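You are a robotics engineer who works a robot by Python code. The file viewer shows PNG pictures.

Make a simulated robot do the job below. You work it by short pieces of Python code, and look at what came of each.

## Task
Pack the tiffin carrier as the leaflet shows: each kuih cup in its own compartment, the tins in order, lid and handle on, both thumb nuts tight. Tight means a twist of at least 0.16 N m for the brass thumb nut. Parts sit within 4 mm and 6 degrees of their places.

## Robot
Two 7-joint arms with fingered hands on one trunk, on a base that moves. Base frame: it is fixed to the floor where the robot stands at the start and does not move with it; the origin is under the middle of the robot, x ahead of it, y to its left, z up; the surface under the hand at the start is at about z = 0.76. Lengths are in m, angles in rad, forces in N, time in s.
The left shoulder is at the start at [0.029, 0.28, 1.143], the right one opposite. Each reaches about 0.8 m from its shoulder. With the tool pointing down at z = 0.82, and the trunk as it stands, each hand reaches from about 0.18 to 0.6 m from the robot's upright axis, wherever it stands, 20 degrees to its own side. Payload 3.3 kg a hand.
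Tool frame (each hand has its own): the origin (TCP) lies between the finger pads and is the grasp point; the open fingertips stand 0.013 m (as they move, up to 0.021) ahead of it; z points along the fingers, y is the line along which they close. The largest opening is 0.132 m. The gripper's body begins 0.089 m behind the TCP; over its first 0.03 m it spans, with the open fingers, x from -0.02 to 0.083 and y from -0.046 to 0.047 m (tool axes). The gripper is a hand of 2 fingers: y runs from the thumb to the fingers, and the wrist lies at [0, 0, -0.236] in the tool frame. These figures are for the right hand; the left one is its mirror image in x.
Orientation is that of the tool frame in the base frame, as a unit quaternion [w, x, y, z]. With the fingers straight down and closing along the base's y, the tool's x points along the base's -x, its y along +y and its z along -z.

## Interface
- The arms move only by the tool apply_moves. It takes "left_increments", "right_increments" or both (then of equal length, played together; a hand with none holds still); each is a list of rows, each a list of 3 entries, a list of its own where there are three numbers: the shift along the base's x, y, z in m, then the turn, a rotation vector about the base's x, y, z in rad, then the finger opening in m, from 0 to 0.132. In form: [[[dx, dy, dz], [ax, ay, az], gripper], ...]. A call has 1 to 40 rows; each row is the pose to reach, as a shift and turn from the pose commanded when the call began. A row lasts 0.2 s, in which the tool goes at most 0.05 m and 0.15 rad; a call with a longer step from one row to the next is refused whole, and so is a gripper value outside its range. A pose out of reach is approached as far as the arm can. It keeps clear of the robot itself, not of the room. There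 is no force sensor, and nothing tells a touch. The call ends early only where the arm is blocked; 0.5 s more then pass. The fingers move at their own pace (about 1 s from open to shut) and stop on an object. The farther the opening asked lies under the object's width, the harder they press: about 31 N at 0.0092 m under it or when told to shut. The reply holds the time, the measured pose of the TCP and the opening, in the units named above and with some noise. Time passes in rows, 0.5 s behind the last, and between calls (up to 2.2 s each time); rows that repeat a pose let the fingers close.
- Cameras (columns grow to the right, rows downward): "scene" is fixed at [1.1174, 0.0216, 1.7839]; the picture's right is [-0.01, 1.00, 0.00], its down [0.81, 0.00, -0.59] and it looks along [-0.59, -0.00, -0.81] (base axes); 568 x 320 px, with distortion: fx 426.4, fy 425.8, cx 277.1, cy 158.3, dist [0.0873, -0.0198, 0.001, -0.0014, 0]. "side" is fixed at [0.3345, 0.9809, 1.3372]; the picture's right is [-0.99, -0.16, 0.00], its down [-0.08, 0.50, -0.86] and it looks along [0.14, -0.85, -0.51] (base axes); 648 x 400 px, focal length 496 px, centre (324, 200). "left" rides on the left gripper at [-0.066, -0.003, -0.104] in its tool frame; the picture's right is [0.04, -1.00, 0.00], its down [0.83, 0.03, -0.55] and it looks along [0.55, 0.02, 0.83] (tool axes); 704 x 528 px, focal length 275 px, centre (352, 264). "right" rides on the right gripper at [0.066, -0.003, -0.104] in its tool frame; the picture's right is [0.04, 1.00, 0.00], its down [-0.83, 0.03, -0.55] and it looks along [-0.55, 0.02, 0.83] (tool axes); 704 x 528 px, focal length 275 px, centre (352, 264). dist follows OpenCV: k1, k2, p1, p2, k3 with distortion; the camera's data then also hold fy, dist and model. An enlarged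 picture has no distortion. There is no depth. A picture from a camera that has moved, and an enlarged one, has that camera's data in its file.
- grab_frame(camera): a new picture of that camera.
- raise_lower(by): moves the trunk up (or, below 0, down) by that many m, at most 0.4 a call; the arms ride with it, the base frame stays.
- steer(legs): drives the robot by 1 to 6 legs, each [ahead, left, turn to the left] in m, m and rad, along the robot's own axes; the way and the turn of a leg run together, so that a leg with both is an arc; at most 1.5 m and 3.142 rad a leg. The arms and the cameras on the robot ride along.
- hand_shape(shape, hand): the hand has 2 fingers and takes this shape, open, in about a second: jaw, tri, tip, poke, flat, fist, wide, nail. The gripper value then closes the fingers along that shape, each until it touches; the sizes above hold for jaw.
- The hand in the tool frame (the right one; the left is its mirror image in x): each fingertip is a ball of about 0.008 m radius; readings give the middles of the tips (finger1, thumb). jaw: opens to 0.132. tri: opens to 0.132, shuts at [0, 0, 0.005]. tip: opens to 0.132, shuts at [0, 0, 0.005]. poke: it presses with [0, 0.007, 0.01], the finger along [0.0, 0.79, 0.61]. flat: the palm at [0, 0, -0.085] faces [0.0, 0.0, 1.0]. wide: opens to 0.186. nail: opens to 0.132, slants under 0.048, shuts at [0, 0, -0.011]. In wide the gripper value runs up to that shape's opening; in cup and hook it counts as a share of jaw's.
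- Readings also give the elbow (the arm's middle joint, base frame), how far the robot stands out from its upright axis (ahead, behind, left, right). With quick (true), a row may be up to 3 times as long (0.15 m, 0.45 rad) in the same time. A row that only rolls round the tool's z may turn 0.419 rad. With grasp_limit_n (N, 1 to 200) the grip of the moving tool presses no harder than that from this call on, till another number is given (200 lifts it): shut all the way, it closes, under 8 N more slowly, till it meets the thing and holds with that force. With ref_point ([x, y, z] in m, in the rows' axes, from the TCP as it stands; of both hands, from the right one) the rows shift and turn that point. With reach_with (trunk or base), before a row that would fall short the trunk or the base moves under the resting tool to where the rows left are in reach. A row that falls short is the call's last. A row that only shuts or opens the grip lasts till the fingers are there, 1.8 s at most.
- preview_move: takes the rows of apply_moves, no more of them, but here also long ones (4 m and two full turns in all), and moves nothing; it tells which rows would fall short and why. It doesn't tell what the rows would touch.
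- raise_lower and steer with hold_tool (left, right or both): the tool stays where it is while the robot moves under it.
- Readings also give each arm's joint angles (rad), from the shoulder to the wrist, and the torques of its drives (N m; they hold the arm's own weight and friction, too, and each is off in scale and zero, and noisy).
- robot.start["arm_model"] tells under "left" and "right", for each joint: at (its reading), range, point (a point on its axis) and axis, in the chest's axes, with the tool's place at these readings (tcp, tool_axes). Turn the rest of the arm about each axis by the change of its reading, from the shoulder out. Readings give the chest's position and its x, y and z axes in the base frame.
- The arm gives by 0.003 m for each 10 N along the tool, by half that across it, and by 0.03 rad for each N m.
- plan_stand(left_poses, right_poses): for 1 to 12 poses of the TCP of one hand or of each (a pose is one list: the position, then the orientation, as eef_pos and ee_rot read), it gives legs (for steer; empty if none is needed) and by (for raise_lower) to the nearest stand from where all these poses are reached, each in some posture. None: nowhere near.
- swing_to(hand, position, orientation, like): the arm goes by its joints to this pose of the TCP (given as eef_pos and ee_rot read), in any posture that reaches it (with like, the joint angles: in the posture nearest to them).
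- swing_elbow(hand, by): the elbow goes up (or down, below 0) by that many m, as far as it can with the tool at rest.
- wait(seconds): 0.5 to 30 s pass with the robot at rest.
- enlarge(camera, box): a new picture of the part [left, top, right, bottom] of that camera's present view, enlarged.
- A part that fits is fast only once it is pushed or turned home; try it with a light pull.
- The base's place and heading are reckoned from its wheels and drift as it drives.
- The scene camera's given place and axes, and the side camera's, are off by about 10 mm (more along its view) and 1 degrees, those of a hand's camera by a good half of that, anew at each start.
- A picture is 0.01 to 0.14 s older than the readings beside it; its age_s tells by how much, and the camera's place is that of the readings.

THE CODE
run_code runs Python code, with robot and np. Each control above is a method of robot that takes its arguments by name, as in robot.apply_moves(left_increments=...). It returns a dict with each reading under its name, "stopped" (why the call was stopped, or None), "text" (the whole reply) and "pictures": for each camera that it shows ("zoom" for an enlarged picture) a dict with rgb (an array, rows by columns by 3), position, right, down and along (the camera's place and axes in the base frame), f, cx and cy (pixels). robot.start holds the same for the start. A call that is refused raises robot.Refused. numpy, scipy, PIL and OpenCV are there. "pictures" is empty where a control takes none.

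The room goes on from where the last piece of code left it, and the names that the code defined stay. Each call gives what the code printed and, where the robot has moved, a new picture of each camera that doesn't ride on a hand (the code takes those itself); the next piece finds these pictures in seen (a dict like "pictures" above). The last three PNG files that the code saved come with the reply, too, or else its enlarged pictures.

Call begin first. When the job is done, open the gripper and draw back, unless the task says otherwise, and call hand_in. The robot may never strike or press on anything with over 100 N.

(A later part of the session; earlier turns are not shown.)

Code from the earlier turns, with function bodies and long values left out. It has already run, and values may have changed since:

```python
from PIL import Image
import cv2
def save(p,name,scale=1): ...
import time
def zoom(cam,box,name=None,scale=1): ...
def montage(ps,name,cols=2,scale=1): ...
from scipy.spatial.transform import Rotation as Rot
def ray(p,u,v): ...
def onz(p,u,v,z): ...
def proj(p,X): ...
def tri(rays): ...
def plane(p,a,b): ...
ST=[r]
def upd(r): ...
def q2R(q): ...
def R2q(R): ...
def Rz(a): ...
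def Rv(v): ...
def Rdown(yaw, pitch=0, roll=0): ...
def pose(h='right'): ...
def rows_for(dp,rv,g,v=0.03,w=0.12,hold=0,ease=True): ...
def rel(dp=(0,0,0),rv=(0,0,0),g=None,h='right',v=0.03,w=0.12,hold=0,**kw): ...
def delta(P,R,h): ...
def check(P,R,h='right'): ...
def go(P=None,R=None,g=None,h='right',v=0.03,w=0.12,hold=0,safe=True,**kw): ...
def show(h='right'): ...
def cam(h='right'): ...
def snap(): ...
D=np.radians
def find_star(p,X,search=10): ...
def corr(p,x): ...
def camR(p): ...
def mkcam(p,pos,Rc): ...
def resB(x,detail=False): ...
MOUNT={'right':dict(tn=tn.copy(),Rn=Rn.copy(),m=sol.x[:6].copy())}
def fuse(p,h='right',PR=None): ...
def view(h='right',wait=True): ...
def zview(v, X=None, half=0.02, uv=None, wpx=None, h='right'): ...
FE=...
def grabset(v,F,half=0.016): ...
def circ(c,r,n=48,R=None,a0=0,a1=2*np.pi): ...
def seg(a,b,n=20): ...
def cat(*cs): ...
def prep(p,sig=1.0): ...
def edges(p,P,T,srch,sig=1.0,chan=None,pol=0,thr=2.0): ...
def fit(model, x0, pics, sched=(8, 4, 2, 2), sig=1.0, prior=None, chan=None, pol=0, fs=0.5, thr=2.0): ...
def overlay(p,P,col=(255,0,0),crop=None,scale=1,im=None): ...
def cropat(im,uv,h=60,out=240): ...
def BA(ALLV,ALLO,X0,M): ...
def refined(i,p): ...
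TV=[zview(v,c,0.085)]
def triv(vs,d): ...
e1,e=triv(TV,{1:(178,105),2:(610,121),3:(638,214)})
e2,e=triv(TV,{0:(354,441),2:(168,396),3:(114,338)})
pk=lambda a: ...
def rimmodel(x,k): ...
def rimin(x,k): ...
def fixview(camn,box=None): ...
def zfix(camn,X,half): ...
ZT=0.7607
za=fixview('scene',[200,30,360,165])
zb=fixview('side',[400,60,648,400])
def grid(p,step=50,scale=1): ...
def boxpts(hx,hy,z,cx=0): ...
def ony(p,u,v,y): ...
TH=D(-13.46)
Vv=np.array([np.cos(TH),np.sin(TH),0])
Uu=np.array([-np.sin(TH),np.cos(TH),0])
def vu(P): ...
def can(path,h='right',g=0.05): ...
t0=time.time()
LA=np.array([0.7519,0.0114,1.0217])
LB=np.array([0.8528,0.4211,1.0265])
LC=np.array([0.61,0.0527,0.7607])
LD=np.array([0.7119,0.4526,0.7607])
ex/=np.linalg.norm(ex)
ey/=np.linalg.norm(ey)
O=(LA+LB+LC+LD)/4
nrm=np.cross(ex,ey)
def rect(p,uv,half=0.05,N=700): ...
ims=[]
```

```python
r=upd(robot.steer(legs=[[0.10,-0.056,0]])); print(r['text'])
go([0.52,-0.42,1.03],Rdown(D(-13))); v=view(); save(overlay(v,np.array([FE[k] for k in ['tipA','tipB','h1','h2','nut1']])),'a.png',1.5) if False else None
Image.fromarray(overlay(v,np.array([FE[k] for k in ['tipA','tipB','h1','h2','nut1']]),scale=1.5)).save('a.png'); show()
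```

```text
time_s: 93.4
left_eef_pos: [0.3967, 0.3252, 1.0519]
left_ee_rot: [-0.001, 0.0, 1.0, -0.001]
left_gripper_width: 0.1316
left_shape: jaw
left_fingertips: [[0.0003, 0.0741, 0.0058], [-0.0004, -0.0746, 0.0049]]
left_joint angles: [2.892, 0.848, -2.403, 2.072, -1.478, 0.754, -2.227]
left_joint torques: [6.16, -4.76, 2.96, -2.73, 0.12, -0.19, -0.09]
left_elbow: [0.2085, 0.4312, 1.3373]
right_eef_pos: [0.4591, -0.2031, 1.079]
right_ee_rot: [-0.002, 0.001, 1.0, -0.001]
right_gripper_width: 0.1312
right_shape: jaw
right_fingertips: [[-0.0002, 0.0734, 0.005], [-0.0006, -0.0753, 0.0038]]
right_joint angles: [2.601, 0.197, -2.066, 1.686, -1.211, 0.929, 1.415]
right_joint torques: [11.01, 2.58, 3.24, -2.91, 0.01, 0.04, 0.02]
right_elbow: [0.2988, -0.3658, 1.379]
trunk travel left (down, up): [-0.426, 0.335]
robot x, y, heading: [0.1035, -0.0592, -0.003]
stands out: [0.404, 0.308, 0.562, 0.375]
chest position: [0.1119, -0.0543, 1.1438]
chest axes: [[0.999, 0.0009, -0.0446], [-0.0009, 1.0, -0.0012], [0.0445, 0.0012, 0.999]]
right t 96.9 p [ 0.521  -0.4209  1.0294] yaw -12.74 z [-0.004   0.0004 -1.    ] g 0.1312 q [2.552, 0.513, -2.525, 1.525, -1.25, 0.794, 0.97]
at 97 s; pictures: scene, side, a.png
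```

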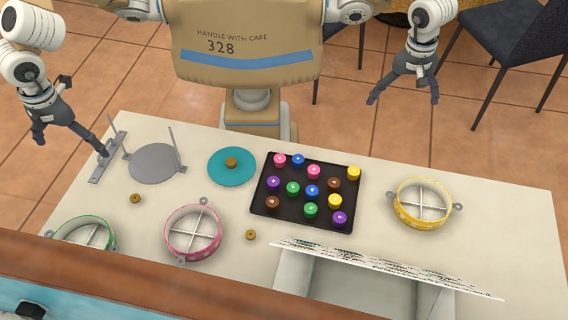

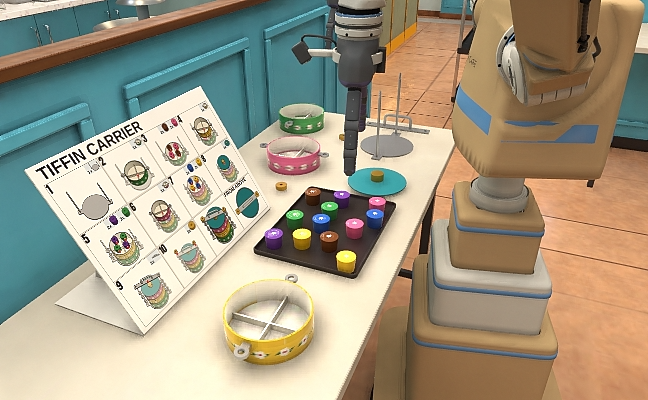

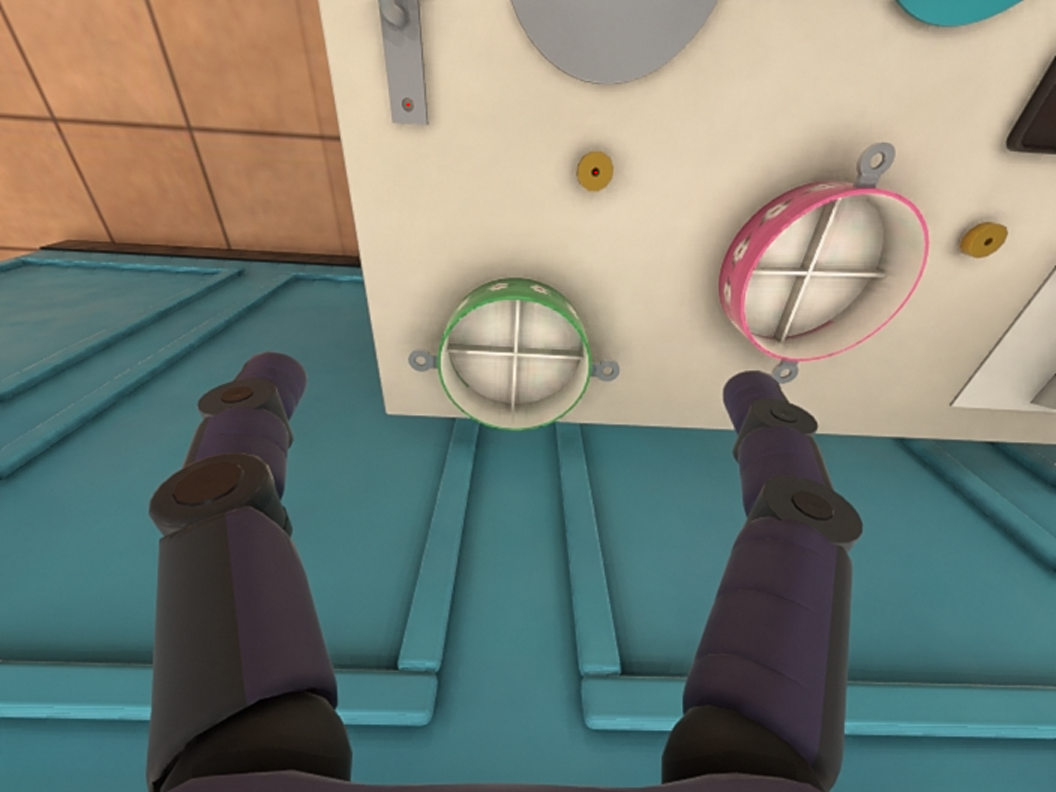

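```python
RS=0.0866
TIN=dict(ro=0.0695,ri=0.0672,H=0.0472,ze=0.0383,re=0.0105,rh=0.0052,zd=0.0163,td=0.0011)
def tin_curves(d=None,parts='rie d'):
    d=d or TIN; cs=[]
    if 'r' in parts: cs.append(circ([0,0,d['H']],d['ro'],72))
    if 'i' in parts: cs.append(circ([0,0,d['H']],d['ri'],72))
    if 'e' in parts:
        for s in (1,-1):
            cs.append(circ([0,s*RS,d['ze']],d['re'],24,a0=s*np.pi/2-2.1,a1=s*np.pi/2+2.1+0.17)); cs.append(circ([0,s*RS,d['ze']],d['rh'],20))
    if 'd' in parts:
        for s in (1,-1):
            for t in (1,-1):
                cs.append(seg([s*0.006,t*d['td'],d['zd']],[s*0.06,t*d['td'],d['zd']],10)); cs.append(seg([t*d['td'],s*0.006,d['zd']],[t*d['td'],s*0.06,d['zd']],10))
    return cat(*cs)
def place(c,P,R): return c[0]@R.T+P,c[1]@R.T
keys=list(TIN)
def mdl(x,k):
    d=dict(zip(keys,x[3:11])); o=x[11+6*k:17+6*k]
    return place(tin_curves(d),np.r_[x[:2],ZT]+o[:3],Rv(o[3:])@Rz(x[2]))
yaw0=np.arctan2(*(e1-e2)[1::-1])-np.pi/2
x0=np.r_[0.6053,-0.1842,yaw0,[TIN[k] for k in keys],np.zeros(24)]
sg=np.tile([.0005]*3+[.001]*3,4)
x,inf=fit(mdl,x0,TV,sched=(4,3,2,2),prior=lambda x:x[11:]/sg*1.0)
print(x[:3],dict(zip(keys,np.round(x[3:11],5))),inf,x[11:].reshape(4,6))
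montage([overlay(p,mdl(x,k)[0],(0,0,255),scale=1.1) for k,p in enumerate(TV)],'a.png')
xpink=x.copy()
```

```text
[ 0.6054 -0.1841  1.367 ] {'ro': np.float64(0.06957), 'ri': np.float64(0.06664), 'H': np.float64(0.04695), 'ze': np.float64(0.0399), 're': np.float64(0.01092), 'rh': np.float64(0.00538), 'zd': np.float64(0.01615), 'td': np.float64(0.00139)} {'n': 1219, 'med': 0.22595381176232845, 'inl': 0.9515996718621821, 'tot': 1248} [[ 0.0001  0.0002 -0.0002  0.      0.0021  0.0001]
 [-0.0001 -0.0003  0.0002 -0.0001 -0.      0.0001]
 [-0.0005 -0.0004 -0.0001  0.0002  0.0011 -0.0008]
 [ 0.0002  0.0002  0.0002  0.0013 -0.      0.0001]]
at 97 s; pictures: a.png
```

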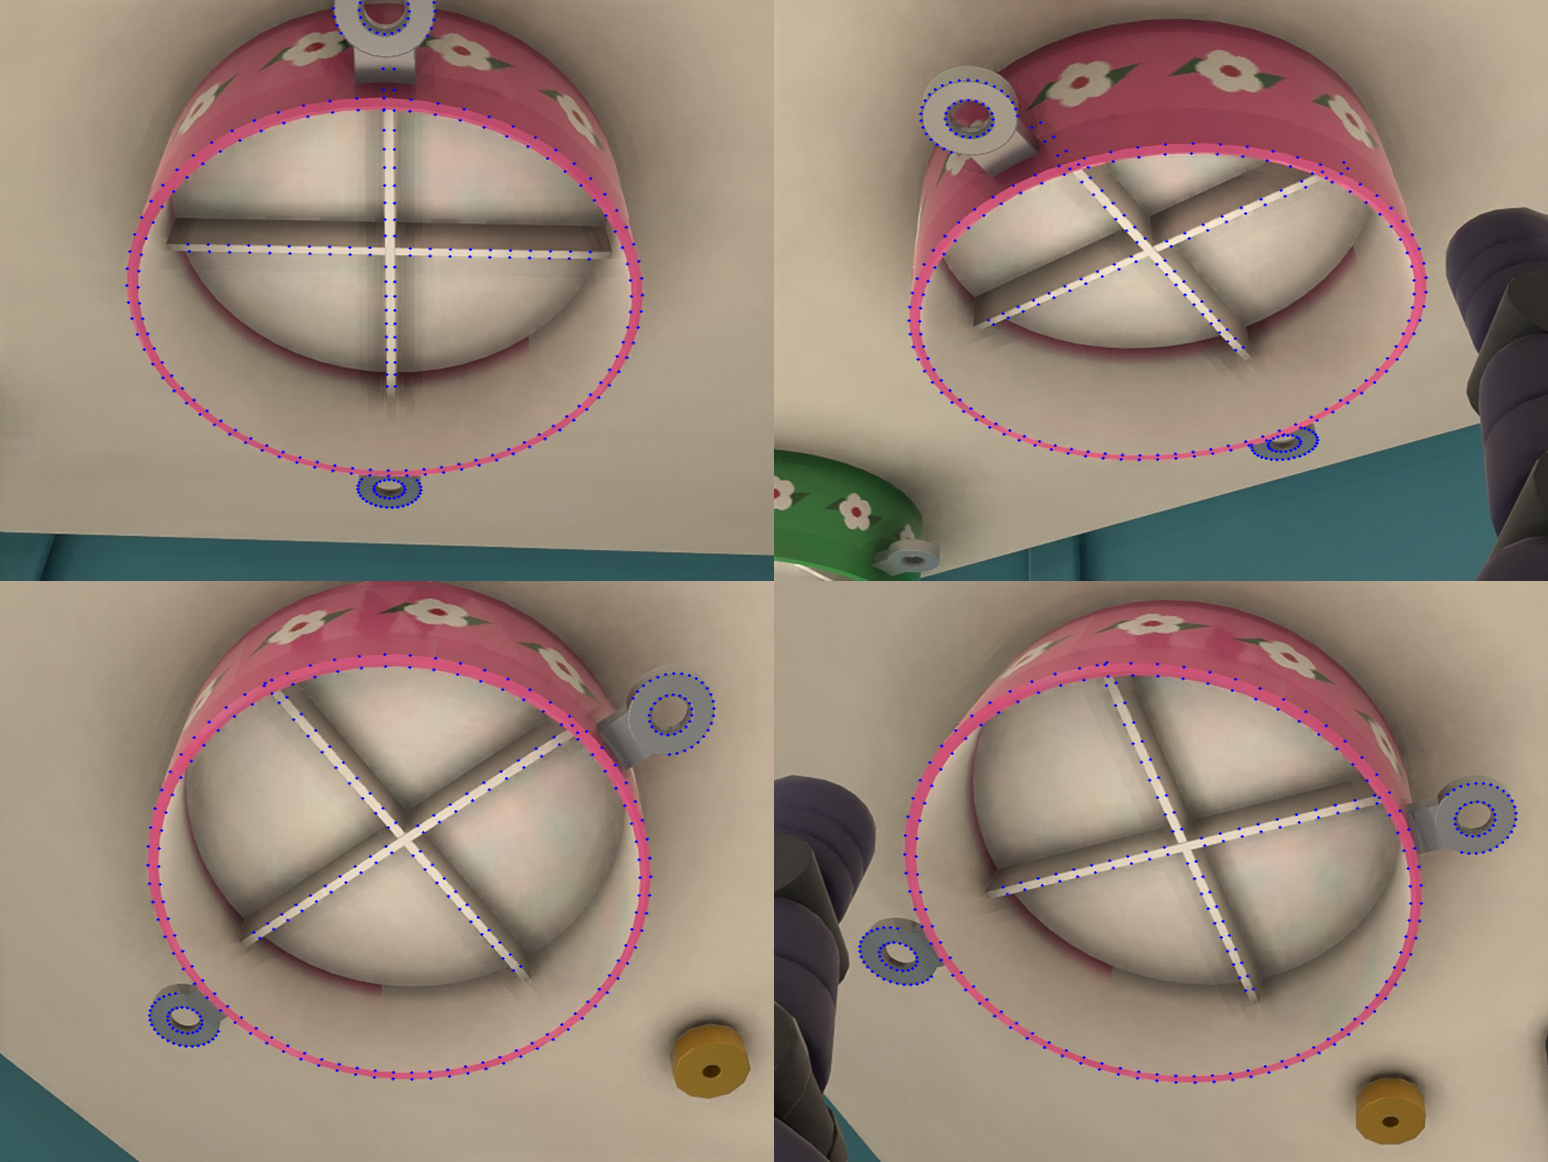

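```python
TIN.update(dict(zip(keys,xpink[3:11])))
# floor height from the lower edge of the cross divider seen in view 0
Rk=Rv(xpink[14:17])@Rz(xpink[2]);Pk=np.r_[xpink[:2],ZT]+xpink[11:14]
for uu,vv_ in [(250/1.1,220/1.1),(520/1.1,225/1.1)]:
    o,d=ray(TV[0],uu,vv_);ol=Rk.T@(o-Pk);dl=Rk.T@d;print('floor',ol+dl*(0.0014-ol[1])/dl[1])
def fit_tin(pics,P0,yaw0,free6=False,sched=(10,5,3,2,2),parts='ried',R0=None,zsig=0.0007):
    c=tin_curves(None,parts); Rb=Rz(yaw0) if R0 is None else R0
    f=lambda x,k: place(c,x[:3],Rv(x[3:])@Rb)
    pr=(lambda x:np.r_[(x[2]-P0[2])/zsig,x[3:5]/0.0015]*3) if not free6 else None
    x,inf=fit(f,np.r_[P0,0,0,0],pics,sched=sched,prior=pr)
    return x[:3],Rv(x[3:])@Rb,inf
def yawof(R): return np.arctan2(-R[0,1],R[1,1])
g1=onz(v,421/1.5,360/1.5,ZT+0.04);g2=onz(v,606/1.5,370/1.5,ZT+0.04);print(g1,g2,np.linalg.norm(g1-g2))
Pg=np.r_[(g1+g2)[:2]/2,ZT];yg=np.arctan2(*(g2-g1)[1::-1])-np.pi/2
z=zview(v,Pg+[0,0,0.03],0.08)
Pg,Rg,inf=fit_tin([z],Pg,yg,sched=(5,3,2,2));print(Pg,np.degrees(yawof(Rg)),inf)
Image.fromarray(overlay(z,place(tin_curves(),Pg,Rg)[0],(0,0,255),scale=1.3)).save('a.png')
AM=robot.start['arm_model']
def fk(q,h='right',s=None):
    s=s or ST[0];m=AM[h];R=np.eye(3);t=np.zeros(3);pts=[];axs=[]
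    for i in range(7):
        p=R@np.array(m['point'][i])+t;a=R@np.array(m['axis'][i]);a/=np.linalg.norm(a);pts.append(p);axs.append(a)
        Ri=Rv(a*(q[i]-m['at'][i]));R=Ri@R;t=Ri@(t-p)+p
    C=np.array(s['chest axes']).T;c=np.array(s['chest position'])
    tcp=R@np.array(m['tcp'])+t
    return C@tcp+c,C@R@np.array(m['tool_axes']).T,np.array(pts)@C.T+c,np.array(axs)@C.T
def jac(h='right'):
    P,R,pts,axs=fk(ST[0][h+'_joint angles'],h);return np.r_[np.cross(axs,P-pts).T,axs.T]
print(fk(ST[0]['right_joint angles'])[0],pose()[0]); print(jac())
```

```text
floor [-0.0434  0.0014  0.0039]
floor [0.0397 0.0014 0.0037]
[ 0.6143 -0.5327  0.8007] [ 0.6551 -0.3674  0.8007] 0.17025630424396782
[ 0.6364 -0.4498  0.7607] -13.873677156684808 {'n': 304, 'med': 0.2353477088934524, 'inl': 0.9407894736842105, 'tot': 312}
[ 0.5175 -0.42    1.0321] [ 0.521  -0.4209  1.0294]
[[ 0.1114 -0.05    0.1142 -0.2487  0.1732 -0.1609 -0.    ]
 [ 0.0003 -0.1399  0.3316  0.0722  0.1611  0.173  -0.0001]
 [ 0.3896 -0.0686  0.1473 -0.164   0.0002 -0.0005  0.    ]
 [ 0.001   0.8075  0.5144 -0.2316  0.4761  0.7321  0.002 ]
 [-1.      0.0004 -0.4899  0.7109 -0.5125  0.6812 -0.001 ]
 [ 0.0005 -0.5899  0.7039  0.664   0.7147  0.0008 -1.    ]]
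at 97 s; pictures: a.png
```

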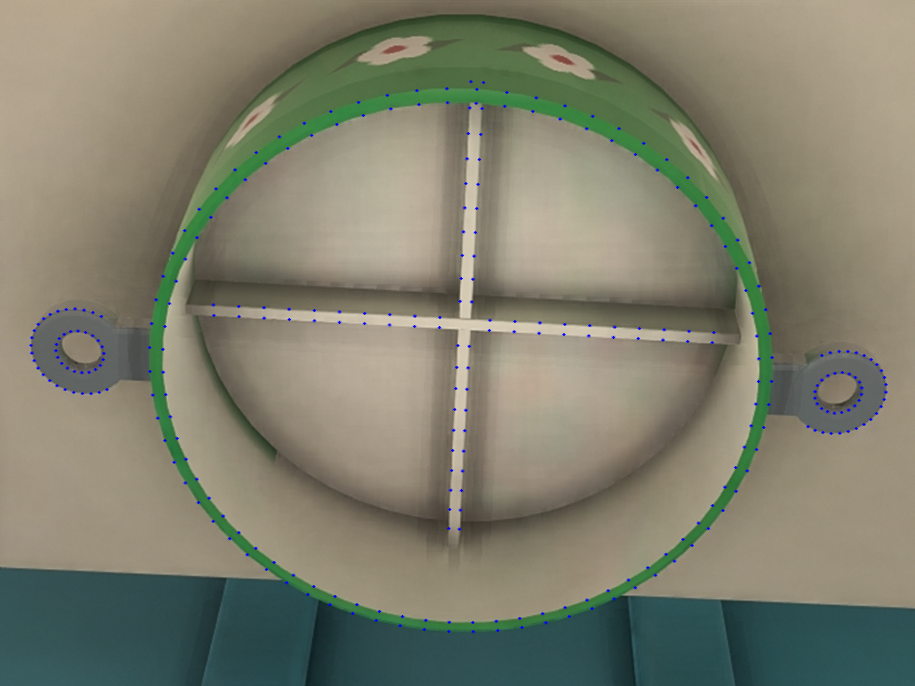

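```python
yh=yawof(Rg)+D(45)
print(can([([0.58,-0.44,0.93],Rdown(yh)),([Pg[0],Pg[1],0.85],Rdown(yh)),([Pg[0],Pg[1],0.775],Rdown(yh))]))
print(can([([0.58,-0.44,0.93],Rdown(yh-D(90))),([Pg[0],Pg[1],0.85],Rdown(yh-D(90))),([Pg[0],Pg[1],0.775],Rdown(yh-D(90)))]))
go([0.56,-0.44,1.0],Rdown(yh),g=0.028)
print(can([([Pg[0],Pg[1],0.85],Rdown(yh)),([Pg[0],Pg[1],0.775],Rdown(yh))]))
```

```text
every row is in reach
every row is in reach
right hand would fall short: row 2 (row 2: joint 3 at its end (1 is at the shoulder); short by 0.013 m and 0.0 rad; another posture of the arm reaches the last pose; with reach_with the robot looks for a place from which the rows are in reach)
at 99 s; pictures: scene, side
```

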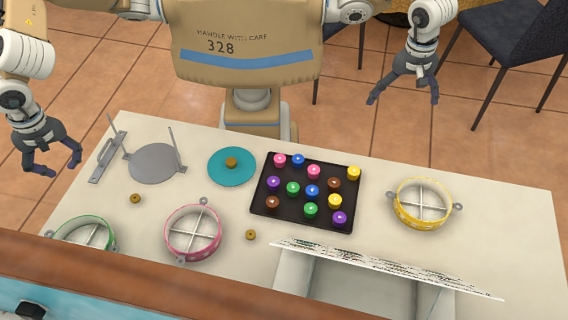

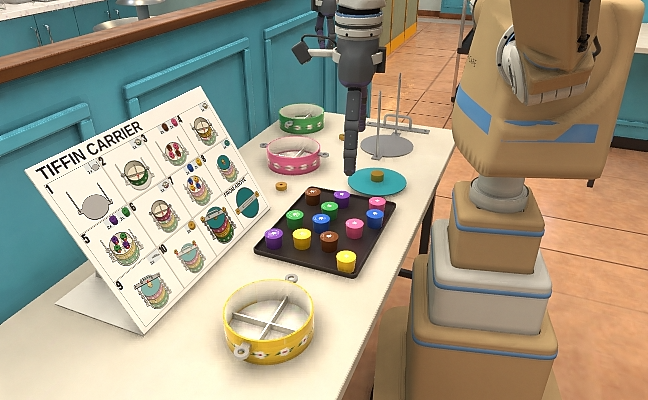

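```python
Rh=Rdown(yh,D(7))
print(can([([Pg[0],Pg[1],0.86],Rh),([Pg[0]+0.008,Pg[1],0.77],Rh)]))
go([0.60,-0.445,0.93],Rh); go([Pg[0],Pg[1],0.845],Rh)
v=view(); z=zview(v,Pg+[0,0,0.03],0.09)
P2,R2,inf=fit_tin([z],Pg,yawof(Rg),sched=(6,3,2,2));print(P2,np.degrees(yawof(R2)),inf);show()
Image.fromarray(overlay(z,place(tin_curves(),P2,R2)[0],(0,0,255),scale=1.3)).save('a.png')
```

```text
every row is in reach
[ 0.6361 -0.4495  0.7619] -13.874863228945763 {'n': 162, 'med': 0.39468721463859235, 'inl': 0.7839506172839507, 'tot': 312}
right t 102.2 p [ 0.6397 -0.4482  0.8449] yaw 31.01 z [ 0.1055  0.0603 -0.9926] g 0.0278 q [1.833, 0.501, -2.22, 0.86, -1.129, 0.508, -0.103]
at 102 s; pictures: scene, side, a.png
```

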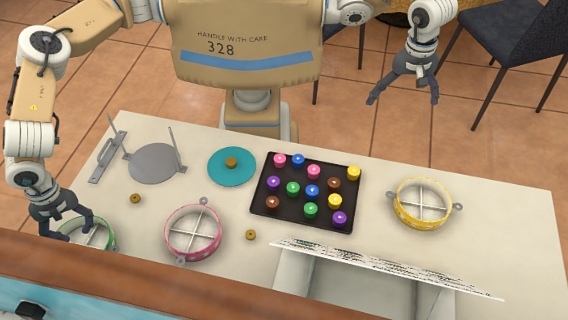

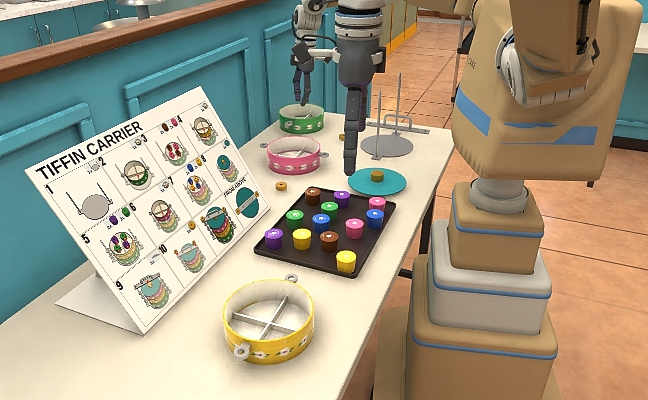

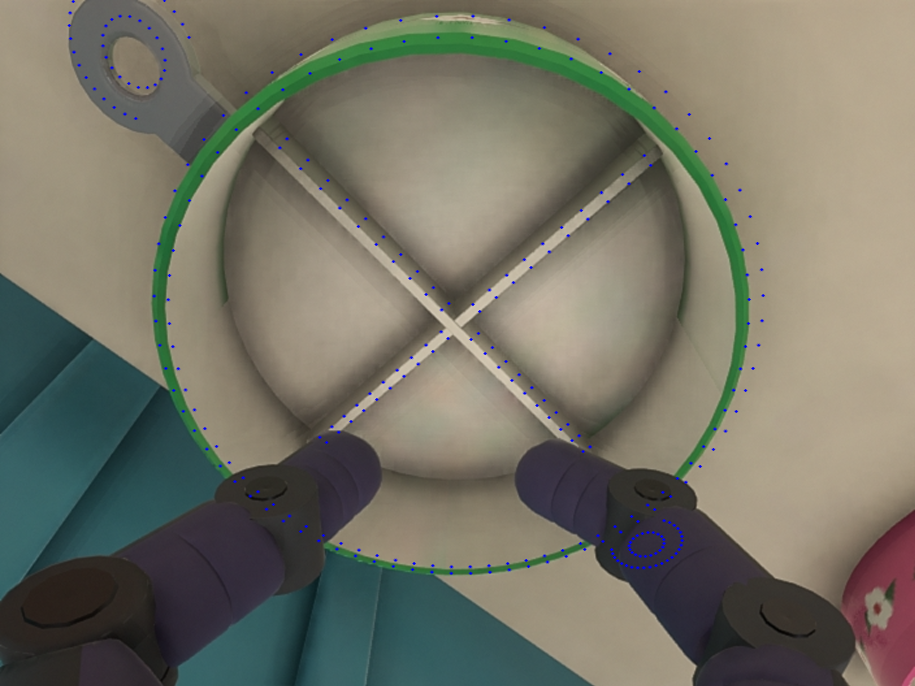

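```python
def gradim(p,sig):
    key='_g%g'%sig
    if p.get(key+'id')!=id(p['rgb']):
        im=prep(p,sig); p[key]=(cv2.Sobel(im,cv2.CV_32F,1,0,ksize=3)/8,cv2.Sobel(im,cv2.CV_32F,0,1,ksize=3)/8);p[key+'id']=id(p['rgb'])
    return p[key]
def score(p,P,T,sig=1.5,cap=8):
    gx,gy=gradim(p,sig);uv=proj(p,P);t=proj(p,P+T*1e-4)-uv;t/=np.linalg.norm(t,axis=1)[:,None]+1e-12
    mx=(uv[:,0]-0.5).astype(np.float32)[None];my=(uv[:,1]-0.5).astype(np.float32)[None]
    a=cv2.remap(gx,mx,my,cv2.INTER_LINEAR)[0];b=cv2.remap(gy,mx,my,cv2.INTER_LINEAR)[0]
    gn=np.linalg.norm(a*t[:,1:2]-b*t[:,0:1],axis=1);gt=np.linalg.norm(a*t[:,0:1]+b*t[:,1:2],axis=1)
    return float(np.sum(np.tanh(np.clip(gn-gt,0,None)*sig/cap)))
def fit_obj(pics,curves,P0,R0,rng=0.004,step=0.001,yawr=0,prior=None,nbest=5,sched=(4,3,2,2),zr=0,sig=1.0):
    cand=[]
    ys=[0] if yawr==0 else np.arange(-yawr,yawr+1e-9,D(1.0))
    zs_=[0] if zr==0 else np.arange(-zr,zr+1e-9,step*1.5)
    g=np.arange(-rng,rng+1e-9,step)
    cf=curves if callable(curves) else (lambda k:curves)
    for y in ys:
        cs=[place(cf(k),np.zeros(3),Rz(y)@R0) for k in range(len(pics))]
        for dz in zs_:
          for dx in g:
            for dy in g:
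                o=np.array(P0)+[dx,dy,dz]
                cand.append((sum(score(p,c[0]+o,c[1],2.5) for p,c in zip(pics,cs)),np.r_[o,0,0,y]))
    cand.sort(key=lambda c:-c[0]); best=None
    f=lambda x,k: place(cf(k),x[:3],Rv(x[3:])@R0)
    for s,x0 in cand[:nbest]:
        x,inf=fit(f,x0,pics,sched=sched,prior=prior,sig=sig)
        s=sum(score(p,*f(x,k),1.0) for k,p in enumerate(pics))
        if best is None or s>best[0]: best=(s,x,inf)
    s,x,inf=best; inf['score']=round(s/inf['tot'],3)
    return x[:3],Rv(x[3:])@R0,inf
def flatprior(z,zs=0.001,ts=0.002): return lambda x:np.r_[(x[2]-z)/zs,x[3:5]/ts]*2
t0=time.time()
P2,R2,inf=fit_obj([z],tin_curves(),Pg,Rz(yawof(Rg)),prior=flatprior(ZT));print(P2,np.degrees(yawof(R2)),R2[:,2],inf,time.time()-t0)
Image.fromarray(overlay(z,place(tin_curves(),P2,R2)[0],(0,0,255),scale=1.3)).save('a.png')
print(v['P'],v['raw'][2],v['raw'][0]-v['R']@MOUNT['right']['tn'])
```

```text
[ 0.6392 -0.4498  0.7605] -13.909002511883171 [-0.0022  0.0002  1.    ] {'n': 246, 'med': 0.22704059086298964, 'inl': 0.926829268292683, 'tot': 312, 'score': 0.703} 0.19552874565124512
[ 0.6401 -0.4483  0.8447] [ 0.6397 -0.4482  0.8449] [ 0.6405 -0.4484  0.8446]
at 102 s; pictures: a.png
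```

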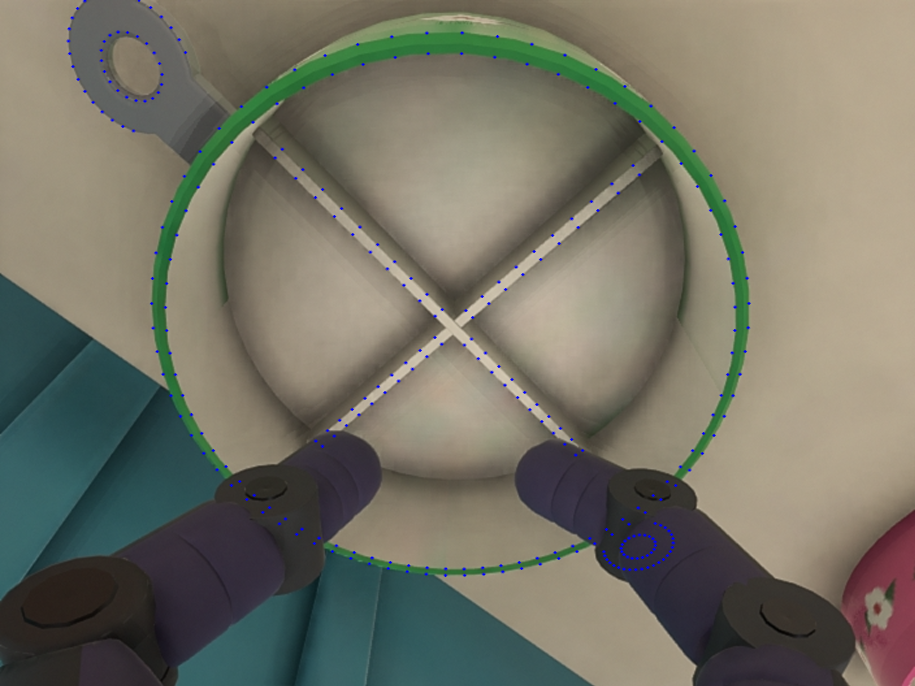

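```python
TIPC=np.array([0,0,0.005])
def move_tip_to(v,X,**kw):
    # relative move that brings the tips' middle (as of view v) to X (in the same view's frame)
    return rel(np.array(X)-(v['P']+v['R']@TIPC),**kw)
move_tip_to(v,P2+[0,0,0.0125+0.006],v=0.015)
v=view(); 
P3,R3,inf=fit_obj([v],tin_curves(),P2,Rz(yawof(R2)),prior=flatprior(ZT),sched=(3,2,2));print(P3,np.degrees(yawof(R3)),R3[:,2],inf);show()
print('tips in tin frame',R3.T@(v['P']+v['R']@TIPC-P3))
im=overlay(v,place(tin_curves(),P3,R3)[0],(0,0,255),scale=1.6)
tips=np.array(ST[0]['right_fingertips'])@v['R'].T+v['P']
for t in tips:
    d=t-v['position'];d/=np.linalg.norm(d);Rr=Rot.align_vectors([d],[[0,0,1]])[0].as_matrix()
    im=overlay(v,circ(t,0.008,24,Rr)[0],(255,0,0),scale=1.6,im=im)
Image.fromarray(im).save('a.png')
```

```text
Traceback (most recent call last):
  File "code32", line 6, in <module>
    move_tip_to(v,P2+[0,0,0.0125+0.006],v=0.015)
    ~~~~~~~~~~~^^^^^^^^^^^^^^^^^^^^^^^^^^^^^^^^^
TypeError: move_tip_to() got multiple values for argument 'v'
at 102 s; pictures: none, as the robot has not moved
```

```python
def move_tip_to(vw,X,**kw):
    return rel(np.array(X)-(vw['P']+vw['R']@TIPC),**kw)
def draw_tips(vw,im,scale,h='right'):
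    tips=np.array(ST[0][h+'_fingertips'])@vw['R'].T+vw['P']
    for t in tips:
        d=t-vw['position'];d/=np.linalg.norm(d);Rr=Rot.align_vectors([d],[[0,0,1]])[0].as_matrix()
        im=overlay(vw,circ(t,0.008,24,Rr)[0],(255,0,0),scale=scale,im=im)
    return im
move_tip_to(v,P2+[0,0,0.0125+0.006],v=0.015)
v=view(); 
P3,R3,inf=fit_obj([v],tin_curves(),P2,Rz(yawof(R2)),prior=flatprior(ZT),sched=(3,2,2));print(P3,np.degrees(yawof(R3)),R3[:,2],inf);show()
print('tips in tin frame',R3.T@(v['P']+v['R']@TIPC-P3),ST[0]['right_fingertips'])
Image.fromarray(draw_tips(v,overlay(v,place(tin_curves(),P3,R3)[0],(0,0,255),scale=1.6),1.6)).save('a.png')
```

```text
[ 0.6384 -0.45    0.7612] -13.823762187168963 [-0.0012  0.0002  1.    ] {'n': 265, 'med': 0.2681240792460527, 'inl': 0.9207547169811321, 'tot': 312, 'score': 0.768}
right t 105.0 p [ 0.6357 -0.4513  0.7852] yaw 31.01 z [ 0.1055  0.0603 -0.9926] g 0.0278 q [1.693, 0.51, -2.196, 0.833, -1.023, 0.447, -0.091]
tips in tin frame [-0.0022 -0.0017  0.019 ] [[-0.0005, 0.0207, 0.0054], [-0.0003, -0.0226, 0.0055]]
at 105 s; pictures: scene, side, a.png
```

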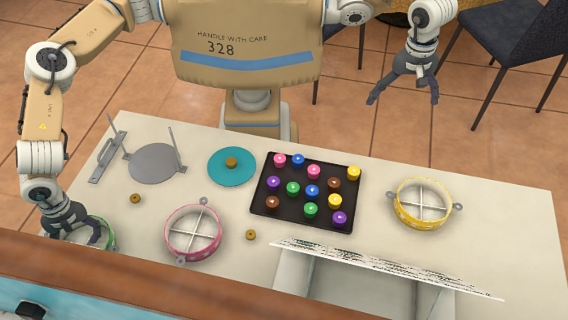

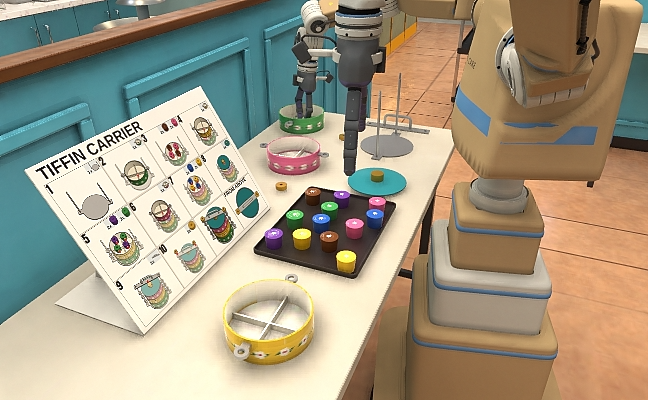

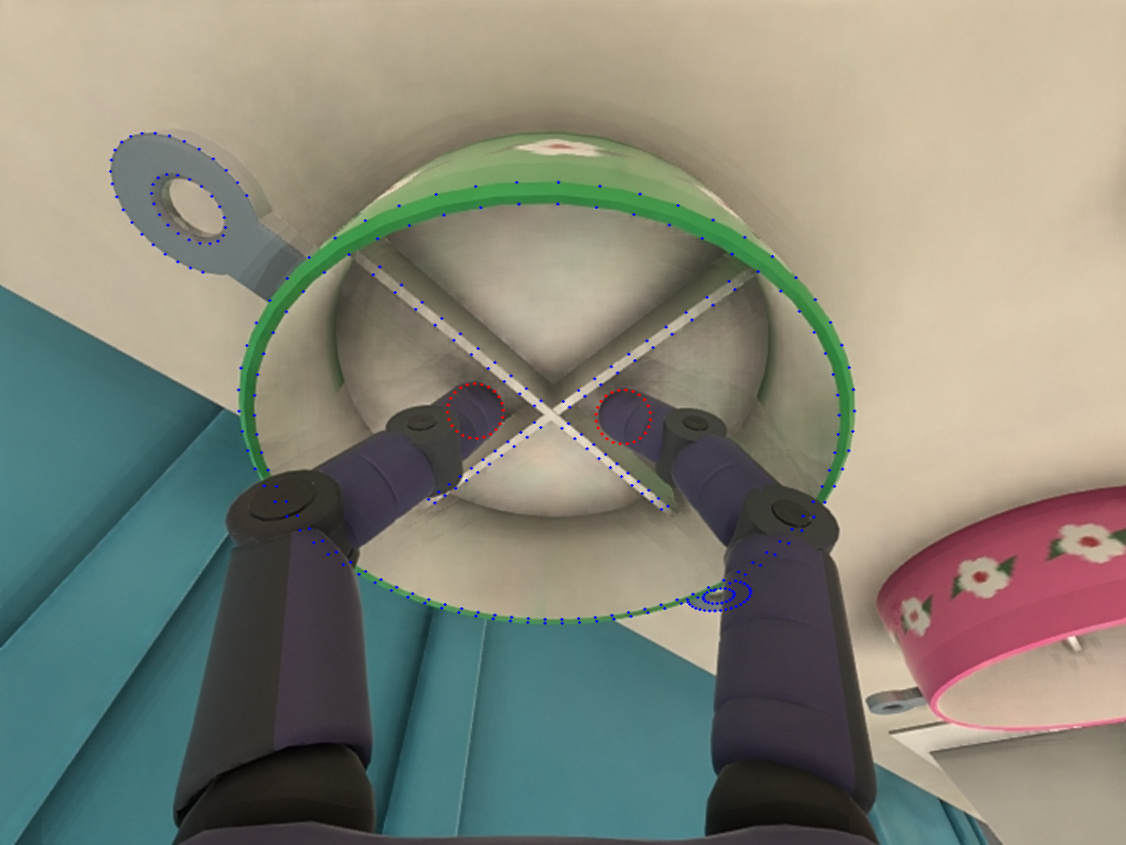

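```python
def torq(n=3,h='right'):
    T=[]
    for _ in range(n): T.append(upd(robot.wait(seconds=0.5))[h+'_joint torques'])
    return np.mean(T,0)
def force(dt,h='right'):
    # outside force on the tool, from a change of the drive torques
    J=jac(h)[:3].T; w=1/np.array([.3,.3,.2,.2,.06,.06,.06]); return -np.linalg.lstsq(J*w[:,None],dt*w,rcond=None)[0]
def refit_tin(P,R,prior):
    vw=view(); Pn,Rn_,inf=fit_obj([vw],tin_curves(),P,R,rng=0.003,prior=prior,sched=(3,2,2)); return vw,Pn,Rn_,inf
rel(R3@np.array([0.0022,0.0017,-0.002]))
T0=torq()
for i in range(6):
    v,P3,R3,inf=refit_tin(P3,Rz(yawof(R3)),flatprior(ZT)); loc=R3.T@(v['P']+v['R']@TIPC-P3); T=torq(2)
    F=force(T-T0); print(loc,v['P'],inf['score'],T,F,ST[0]['right_fingertips'])
    if loc[2]<0.0125 or F[2]>4: break
    rel([0,0,-0.001])
```

```text
[-0.0006 -0.0004  0.0168] [ 0.6367 -0.4502  0.7822] 0.753 [17.04  -0.585  3.27  -1.92   0.175  0.06   0.03 ] [ 0.0392  0.0478 -0.1239] [[-0.0005, 0.0207, 0.0054], [-0.0003, -0.0226, 0.0055]]
[ 0.0003 -0.0002  0.0164] [ 0.6389 -0.4498  0.7813] 0.753 [16.99  -0.52   3.245 -1.93   0.18   0.06   0.04 ] [ 0.0129  0.0633 -0.0219] [[-0.0005, 0.0207, 0.0054], [-0.0003, -0.0226, 0.0055]]
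[0.0001 0.0004 0.0144] [ 0.6382 -0.4493  0.7793] 0.749 [17.03  -0.51   3.095 -1.905  0.185  0.06   0.04 ] [0.0005 0.1009 0.0583] [[-0.0005, 0.0207, 0.0054], [-0.0003, -0.0226, 0.0055]]
[0.0001 0.0002 0.0139] [ 0.6376 -0.449   0.7791] 0.751 [17.045 -0.475  3.14  -1.94   0.185  0.06   0.035] [ 0.0063  0.1086 -0.038 ] [[-0.0005, 0.0207, 0.0054], [-0.0003, -0.0226, 0.0055]]
[0.0001 0.0001 0.0136] [ 0.6376 -0.4493  0.7789] 0.745 [16.4   -0.22   2.82  -1.765  0.05   0.11   0.015] [0.4323 0.1677 0.9754] [[0.0006, 0.0214, 0.0047], [-0.0003, -0.0226, 0.0055]]
[ 0.0001 -0.      0.0134] [ 0.6375 -0.4493  0.7787] 0.752 [14.285 -0.83   2.42  -1.53   0.03   0.11   0.005] [-0.037  -0.0901  5.2444] [[-0.0003, 0.0215, 0.0065], [-0.0002, -0.0225, 0.0053]]
at 119 s; pictures: scene, side
```

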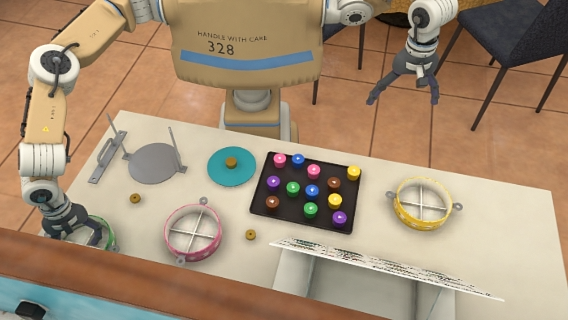

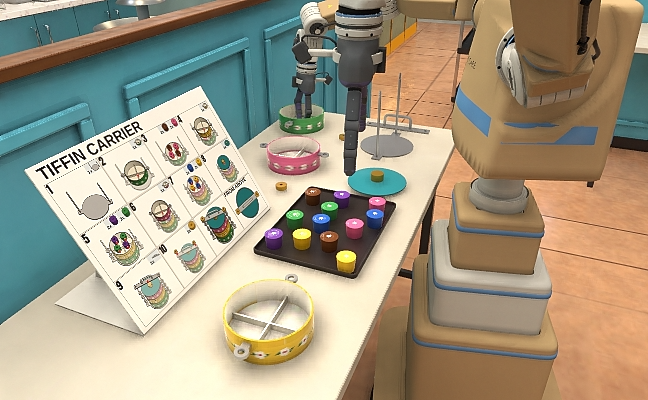

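```python
rel([0,0,0.0008])
r=rel(g=0.0,hold=4,grasp_limit_n=20); print(r['right_gripper_width'],r['right_fingertips'])
v,P3,R3,inf=refit_tin(P3,R3,None); print(R3.T@(v['P']+v['R']@TIPC-P3),P3,R3[:,2],inf,force(torq()-T0))
rel([0,0,0.008],v=0.004)
v,P3,R3,inf=refit_tin(P3+[0,0,0.007],R3,None); print(R3.T@(v['P']+v['R']@TIPC-P3),P3,R3[:,2],inf,force(torq()-T0),ST[0]['right_gripper_width'],ST[0]['right_fingertips'])
Image.fromarray(draw_tips(v,overlay(v,place(tin_curves(),P3,R3)[0],(0,0,255),scale=1.6),1.6)).save('a.png')
save(zfix('side',P3+[0,0,0.03],0.06),'b.png')
```

```text
0.0084 [[-0.0002, 0.0107, 0.0038], [0.0, -0.0091, 0.0039]]
[ 0.0005 -0.0008  0.0126] [ 0.6381 -0.4489  0.7603] [-0.0007 -0.0008  1.    ] {'n': 224, 'med': 0.2884294154559202, 'inl': 0.9464285714285714, 'tot': 312, 'score': 0.687} [ 0.269  -0.6343  2.6652]
[ 0.0005 -0.0009  0.0127] [ 0.6382 -0.4494  0.7667] [-0.0123 -0.0026  0.9999] {'n': 223, 'med': 0.3061995983314799, 'inl': 0.9461883408071748, 'tot': 312, 'score': 0.679} [ 0.0341 -0.0259 -2.1366] 0.0081 [[-0.0002, 0.0107, 0.0038], [0.0, -0.0091, 0.0039]]
at 126 s; pictures: scene, side, a.png, b.png
```

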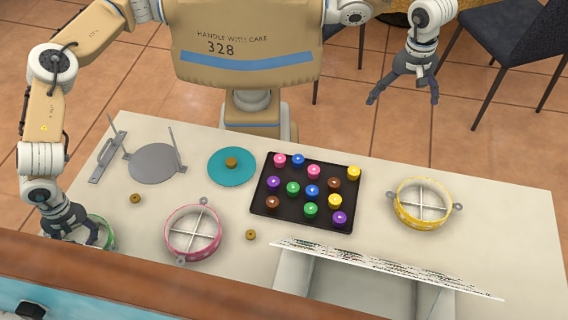

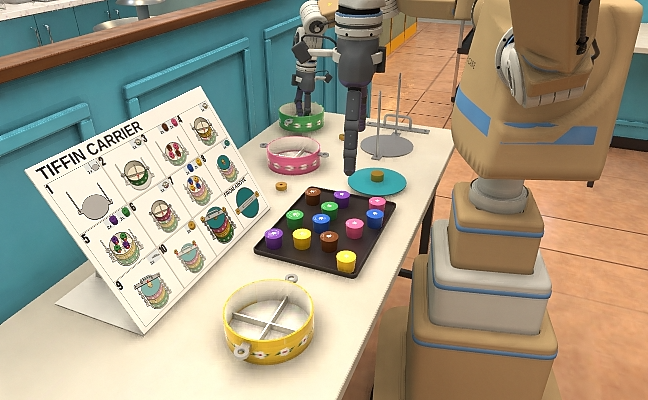

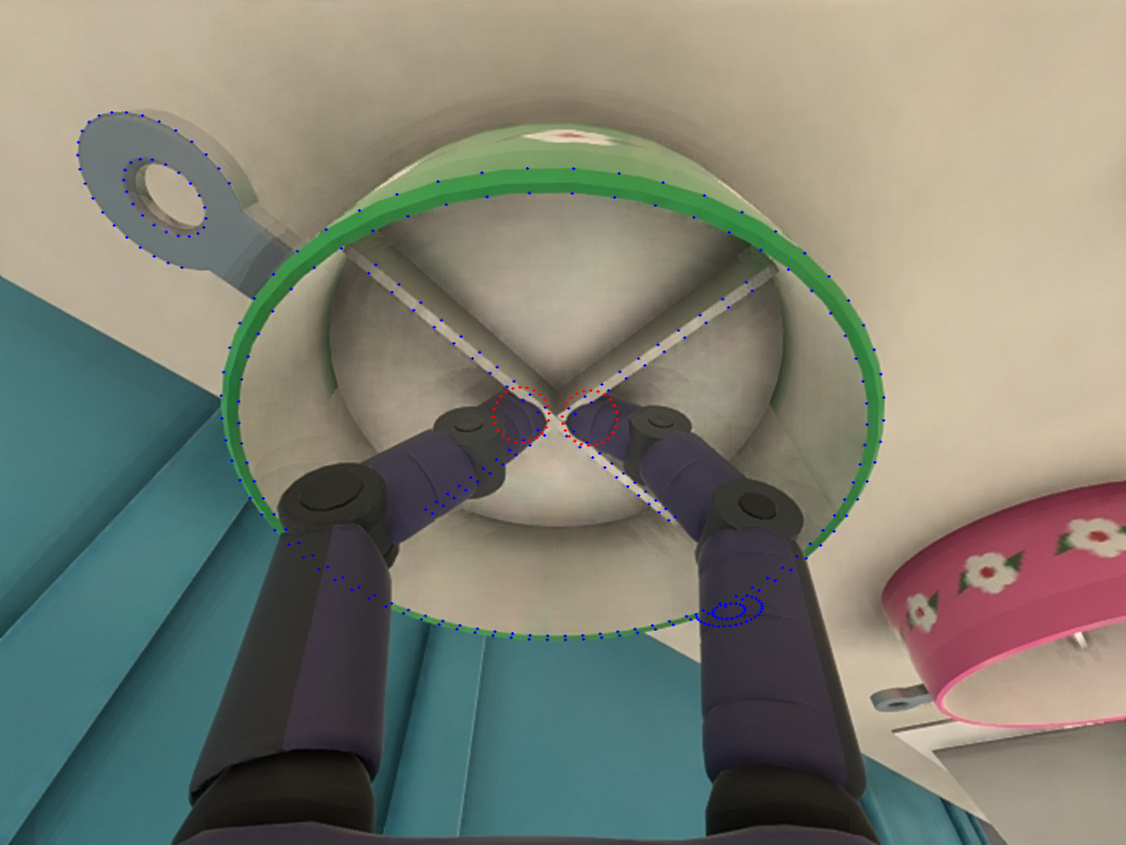

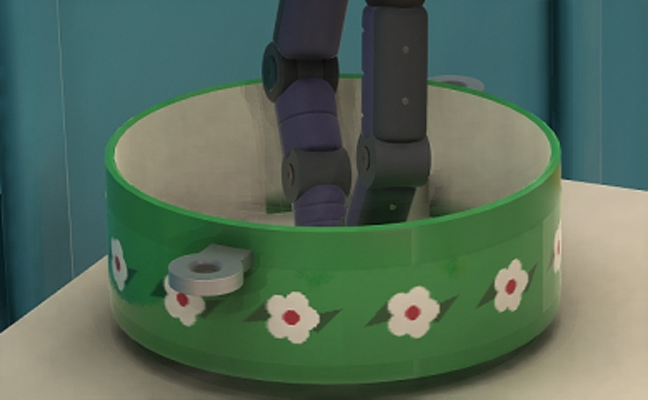

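```python
HELD={}
def set_held(vw,P,R): HELD['t']=vw['R'].T@(P-vw['P']);HELD['R']=vw['R'].T@R
def pred_held(vw): return vw['P']+vw['R']@HELD['t'],vw['R']@HELD['R']
def track_tin(vw,rng=0.002):
    P,R=pred_held(vw); Pn,Rn_,inf=fit_obj([vw],tin_curves(),P,R,rng=rng,sched=(3,2,2))
    d=vw['R'].T@(Pn-P); a=Rot.from_matrix(R.T@Rn_).as_rotvec(); set_held(vw,Pn,Rn_)
    print(' tin',Pn,'yaw %.2f'%np.degrees(yawof(Rn_)),'tilt',np.degrees(Rn_[:2,2]),'slip mm',d*1000,'deg',np.degrees(a),inf['score'])
    return Pn,Rn_
set_held(v,P3,R3)
upd(robot.wait(seconds=5)); v=view(); track_tin(v)
go([0.635,-0.449,0.85],v=0.015)
go([0.58,-0.44,0.985],v=0.02)
v=view(); track_tin(v)
r=upd(robot.steer(legs=[[-0.10,0,0]])); print(r['robot x, y, heading'])
v=view(); track_tin(v); show()
Image.fromarray(overlay(v,np.array([FE[k] for k in ['tipA','tipB','h1','h2','nut1']]),scale=1.5)).save('a.png')
```

```text
tin [ 0.6384 -0.4495  0.7664] yaw -14.14 tilt [-0.599  -0.6826] slip mm [-0.0547 -0.3029  0.121 ] deg [0.4939 0.2281 0.0444] 0.675
 tin [ 0.5824 -0.4393  0.9675] yaw -13.95 tilt [-0.9222 -0.9585] slip mm [-0.2585 -0.0954  0.0484] deg [ 0.4053 -0.2726  0.1649] 0.705
[0.0021, -0.051, 0.002]
 tin [ 0.4847 -0.4377  0.9677] yaw -13.87 tilt [-0.8976 -1.001 ] slip mm [ 0.0221 -0.0173 -0.0373] deg [-0.0162 -0.0113 -0.0548] 0.703
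right t 137.6 p [ 0.484  -0.439   0.9855] yaw 31.17 z [ 0.1025  0.0638 -0.9927] g 0.0075 q [2.251, 0.646, -2.217, 1.271, -1.37, 0.539, 0.009]
at 138 s; pictures: scene, side, a.png
```

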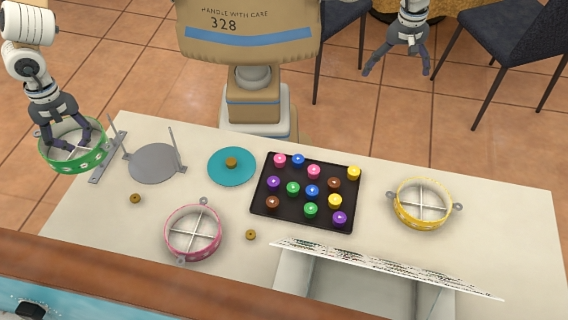

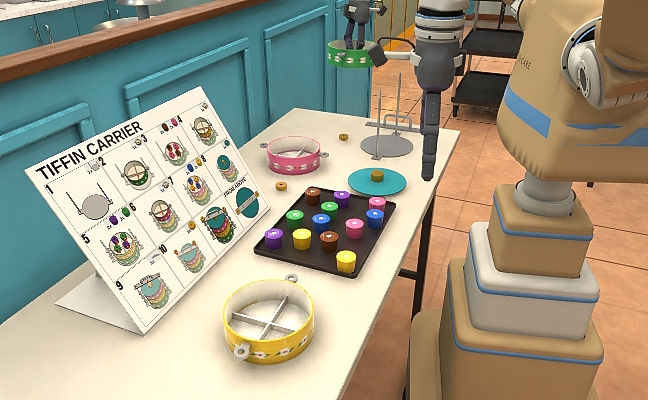

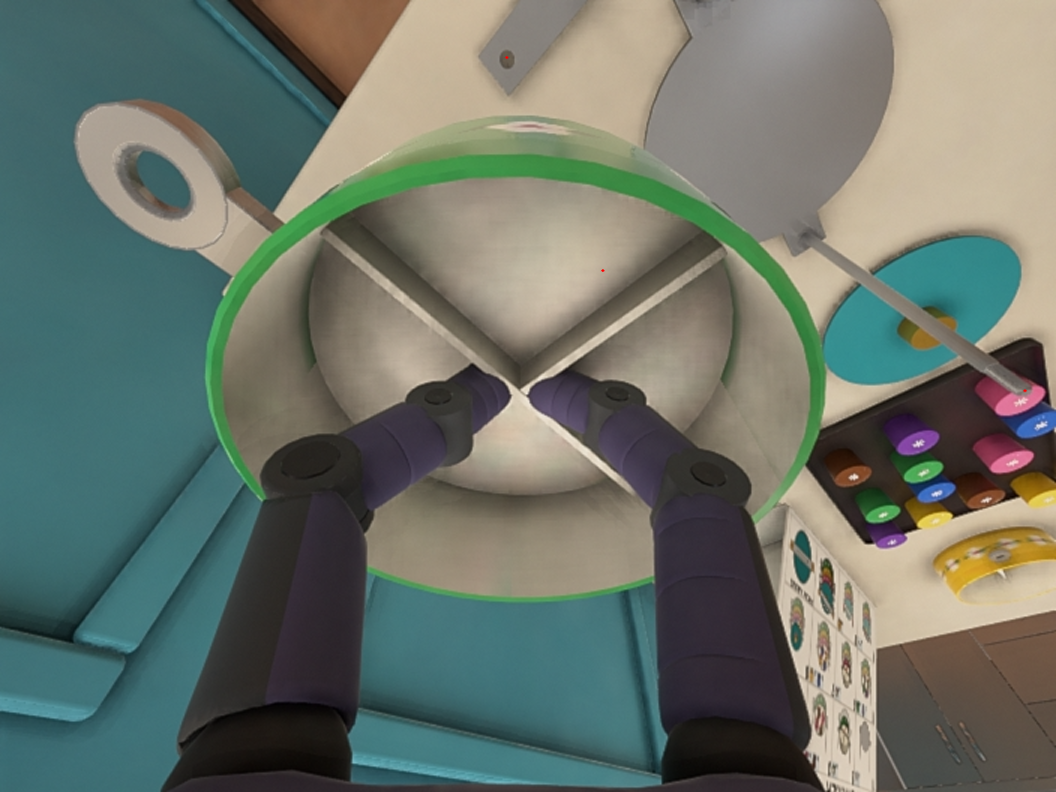

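```python
def frame_from_tips(a,b):
    return np.r_[(a+b)[:2]/2,ZT],np.arctan2(*(b-a)[1::-1])-np.pi/2
FC,FY=frame_from_tips(FE['tipA'],FE['tipB']); print(FC,np.degrees(FY))
def move_held(vw,Pt,Rt,**kw):
    P,R=pred_held(vw); dR=Rt@R.T
    Pn=Pt+dR@(vw['P']-P)
    return rel(Pn-vw['P'],Rot.from_matrix(dR).as_rotvec(),**kw)
print(can([(FC+[0,0,0.225],pose()[1]),(FC+[0,0,0.02],pose()[1])]))
move_held(v,np.r_[FC[:2],0.967],Rz(FY),v=0.02)
v=view(); track_tin(v)
move_held(v,np.r_[FC[:2],0.921],Rz(FY),v=0.012)
v=view(); Pt,Rt=track_tin(v); show()
zsn=zfix('scene',np.r_[FC[:2],0.945],0.065); zsd=zfix('side',np.r_[FC[:2],0.945],0.065)
tp=np.array([FE['tipA'],FE['tipB']])
Image.fromarray(overlay(v,tp,scale=1.5)).save('a.png')
montage([overlay(p,tp,scale=2,im=overlay(p,place(tin_curves(),Pt,Rt)[0],(0,0,255),scale=2)) for p in (zsn,zsd)],'b.png',cols=1)
```

```text
[ 0.3686 -0.331   0.7607] -15.254587222104572
every row is in reach
 tin [ 0.3686 -0.3315  0.9659] yaw -15.04 tilt [-0.3482 -0.3407] slip mm [-0.1209 -0.0351  0.015 ] deg [ 0.3704 -0.2908 -0.0392] 0.708
 tin [ 0.3703 -0.3305  0.9212] yaw -15.58 tilt [-0.26    0.3994] slip mm [-0.0173  0.0235  0.0019] deg [-0.0574 -0.0981  0.0861] 0.711
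right t 142.3 p [ 0.3691 -0.3315  0.9382] yaw 29.42 z [ 0.0869  0.0311 -0.9957] g 0.0074 q [2.295, 0.719, -2.087, 2.112, -1.223, 0.328, 0.829]
at 142 s; pictures: scene, side, a.png, b.png
```

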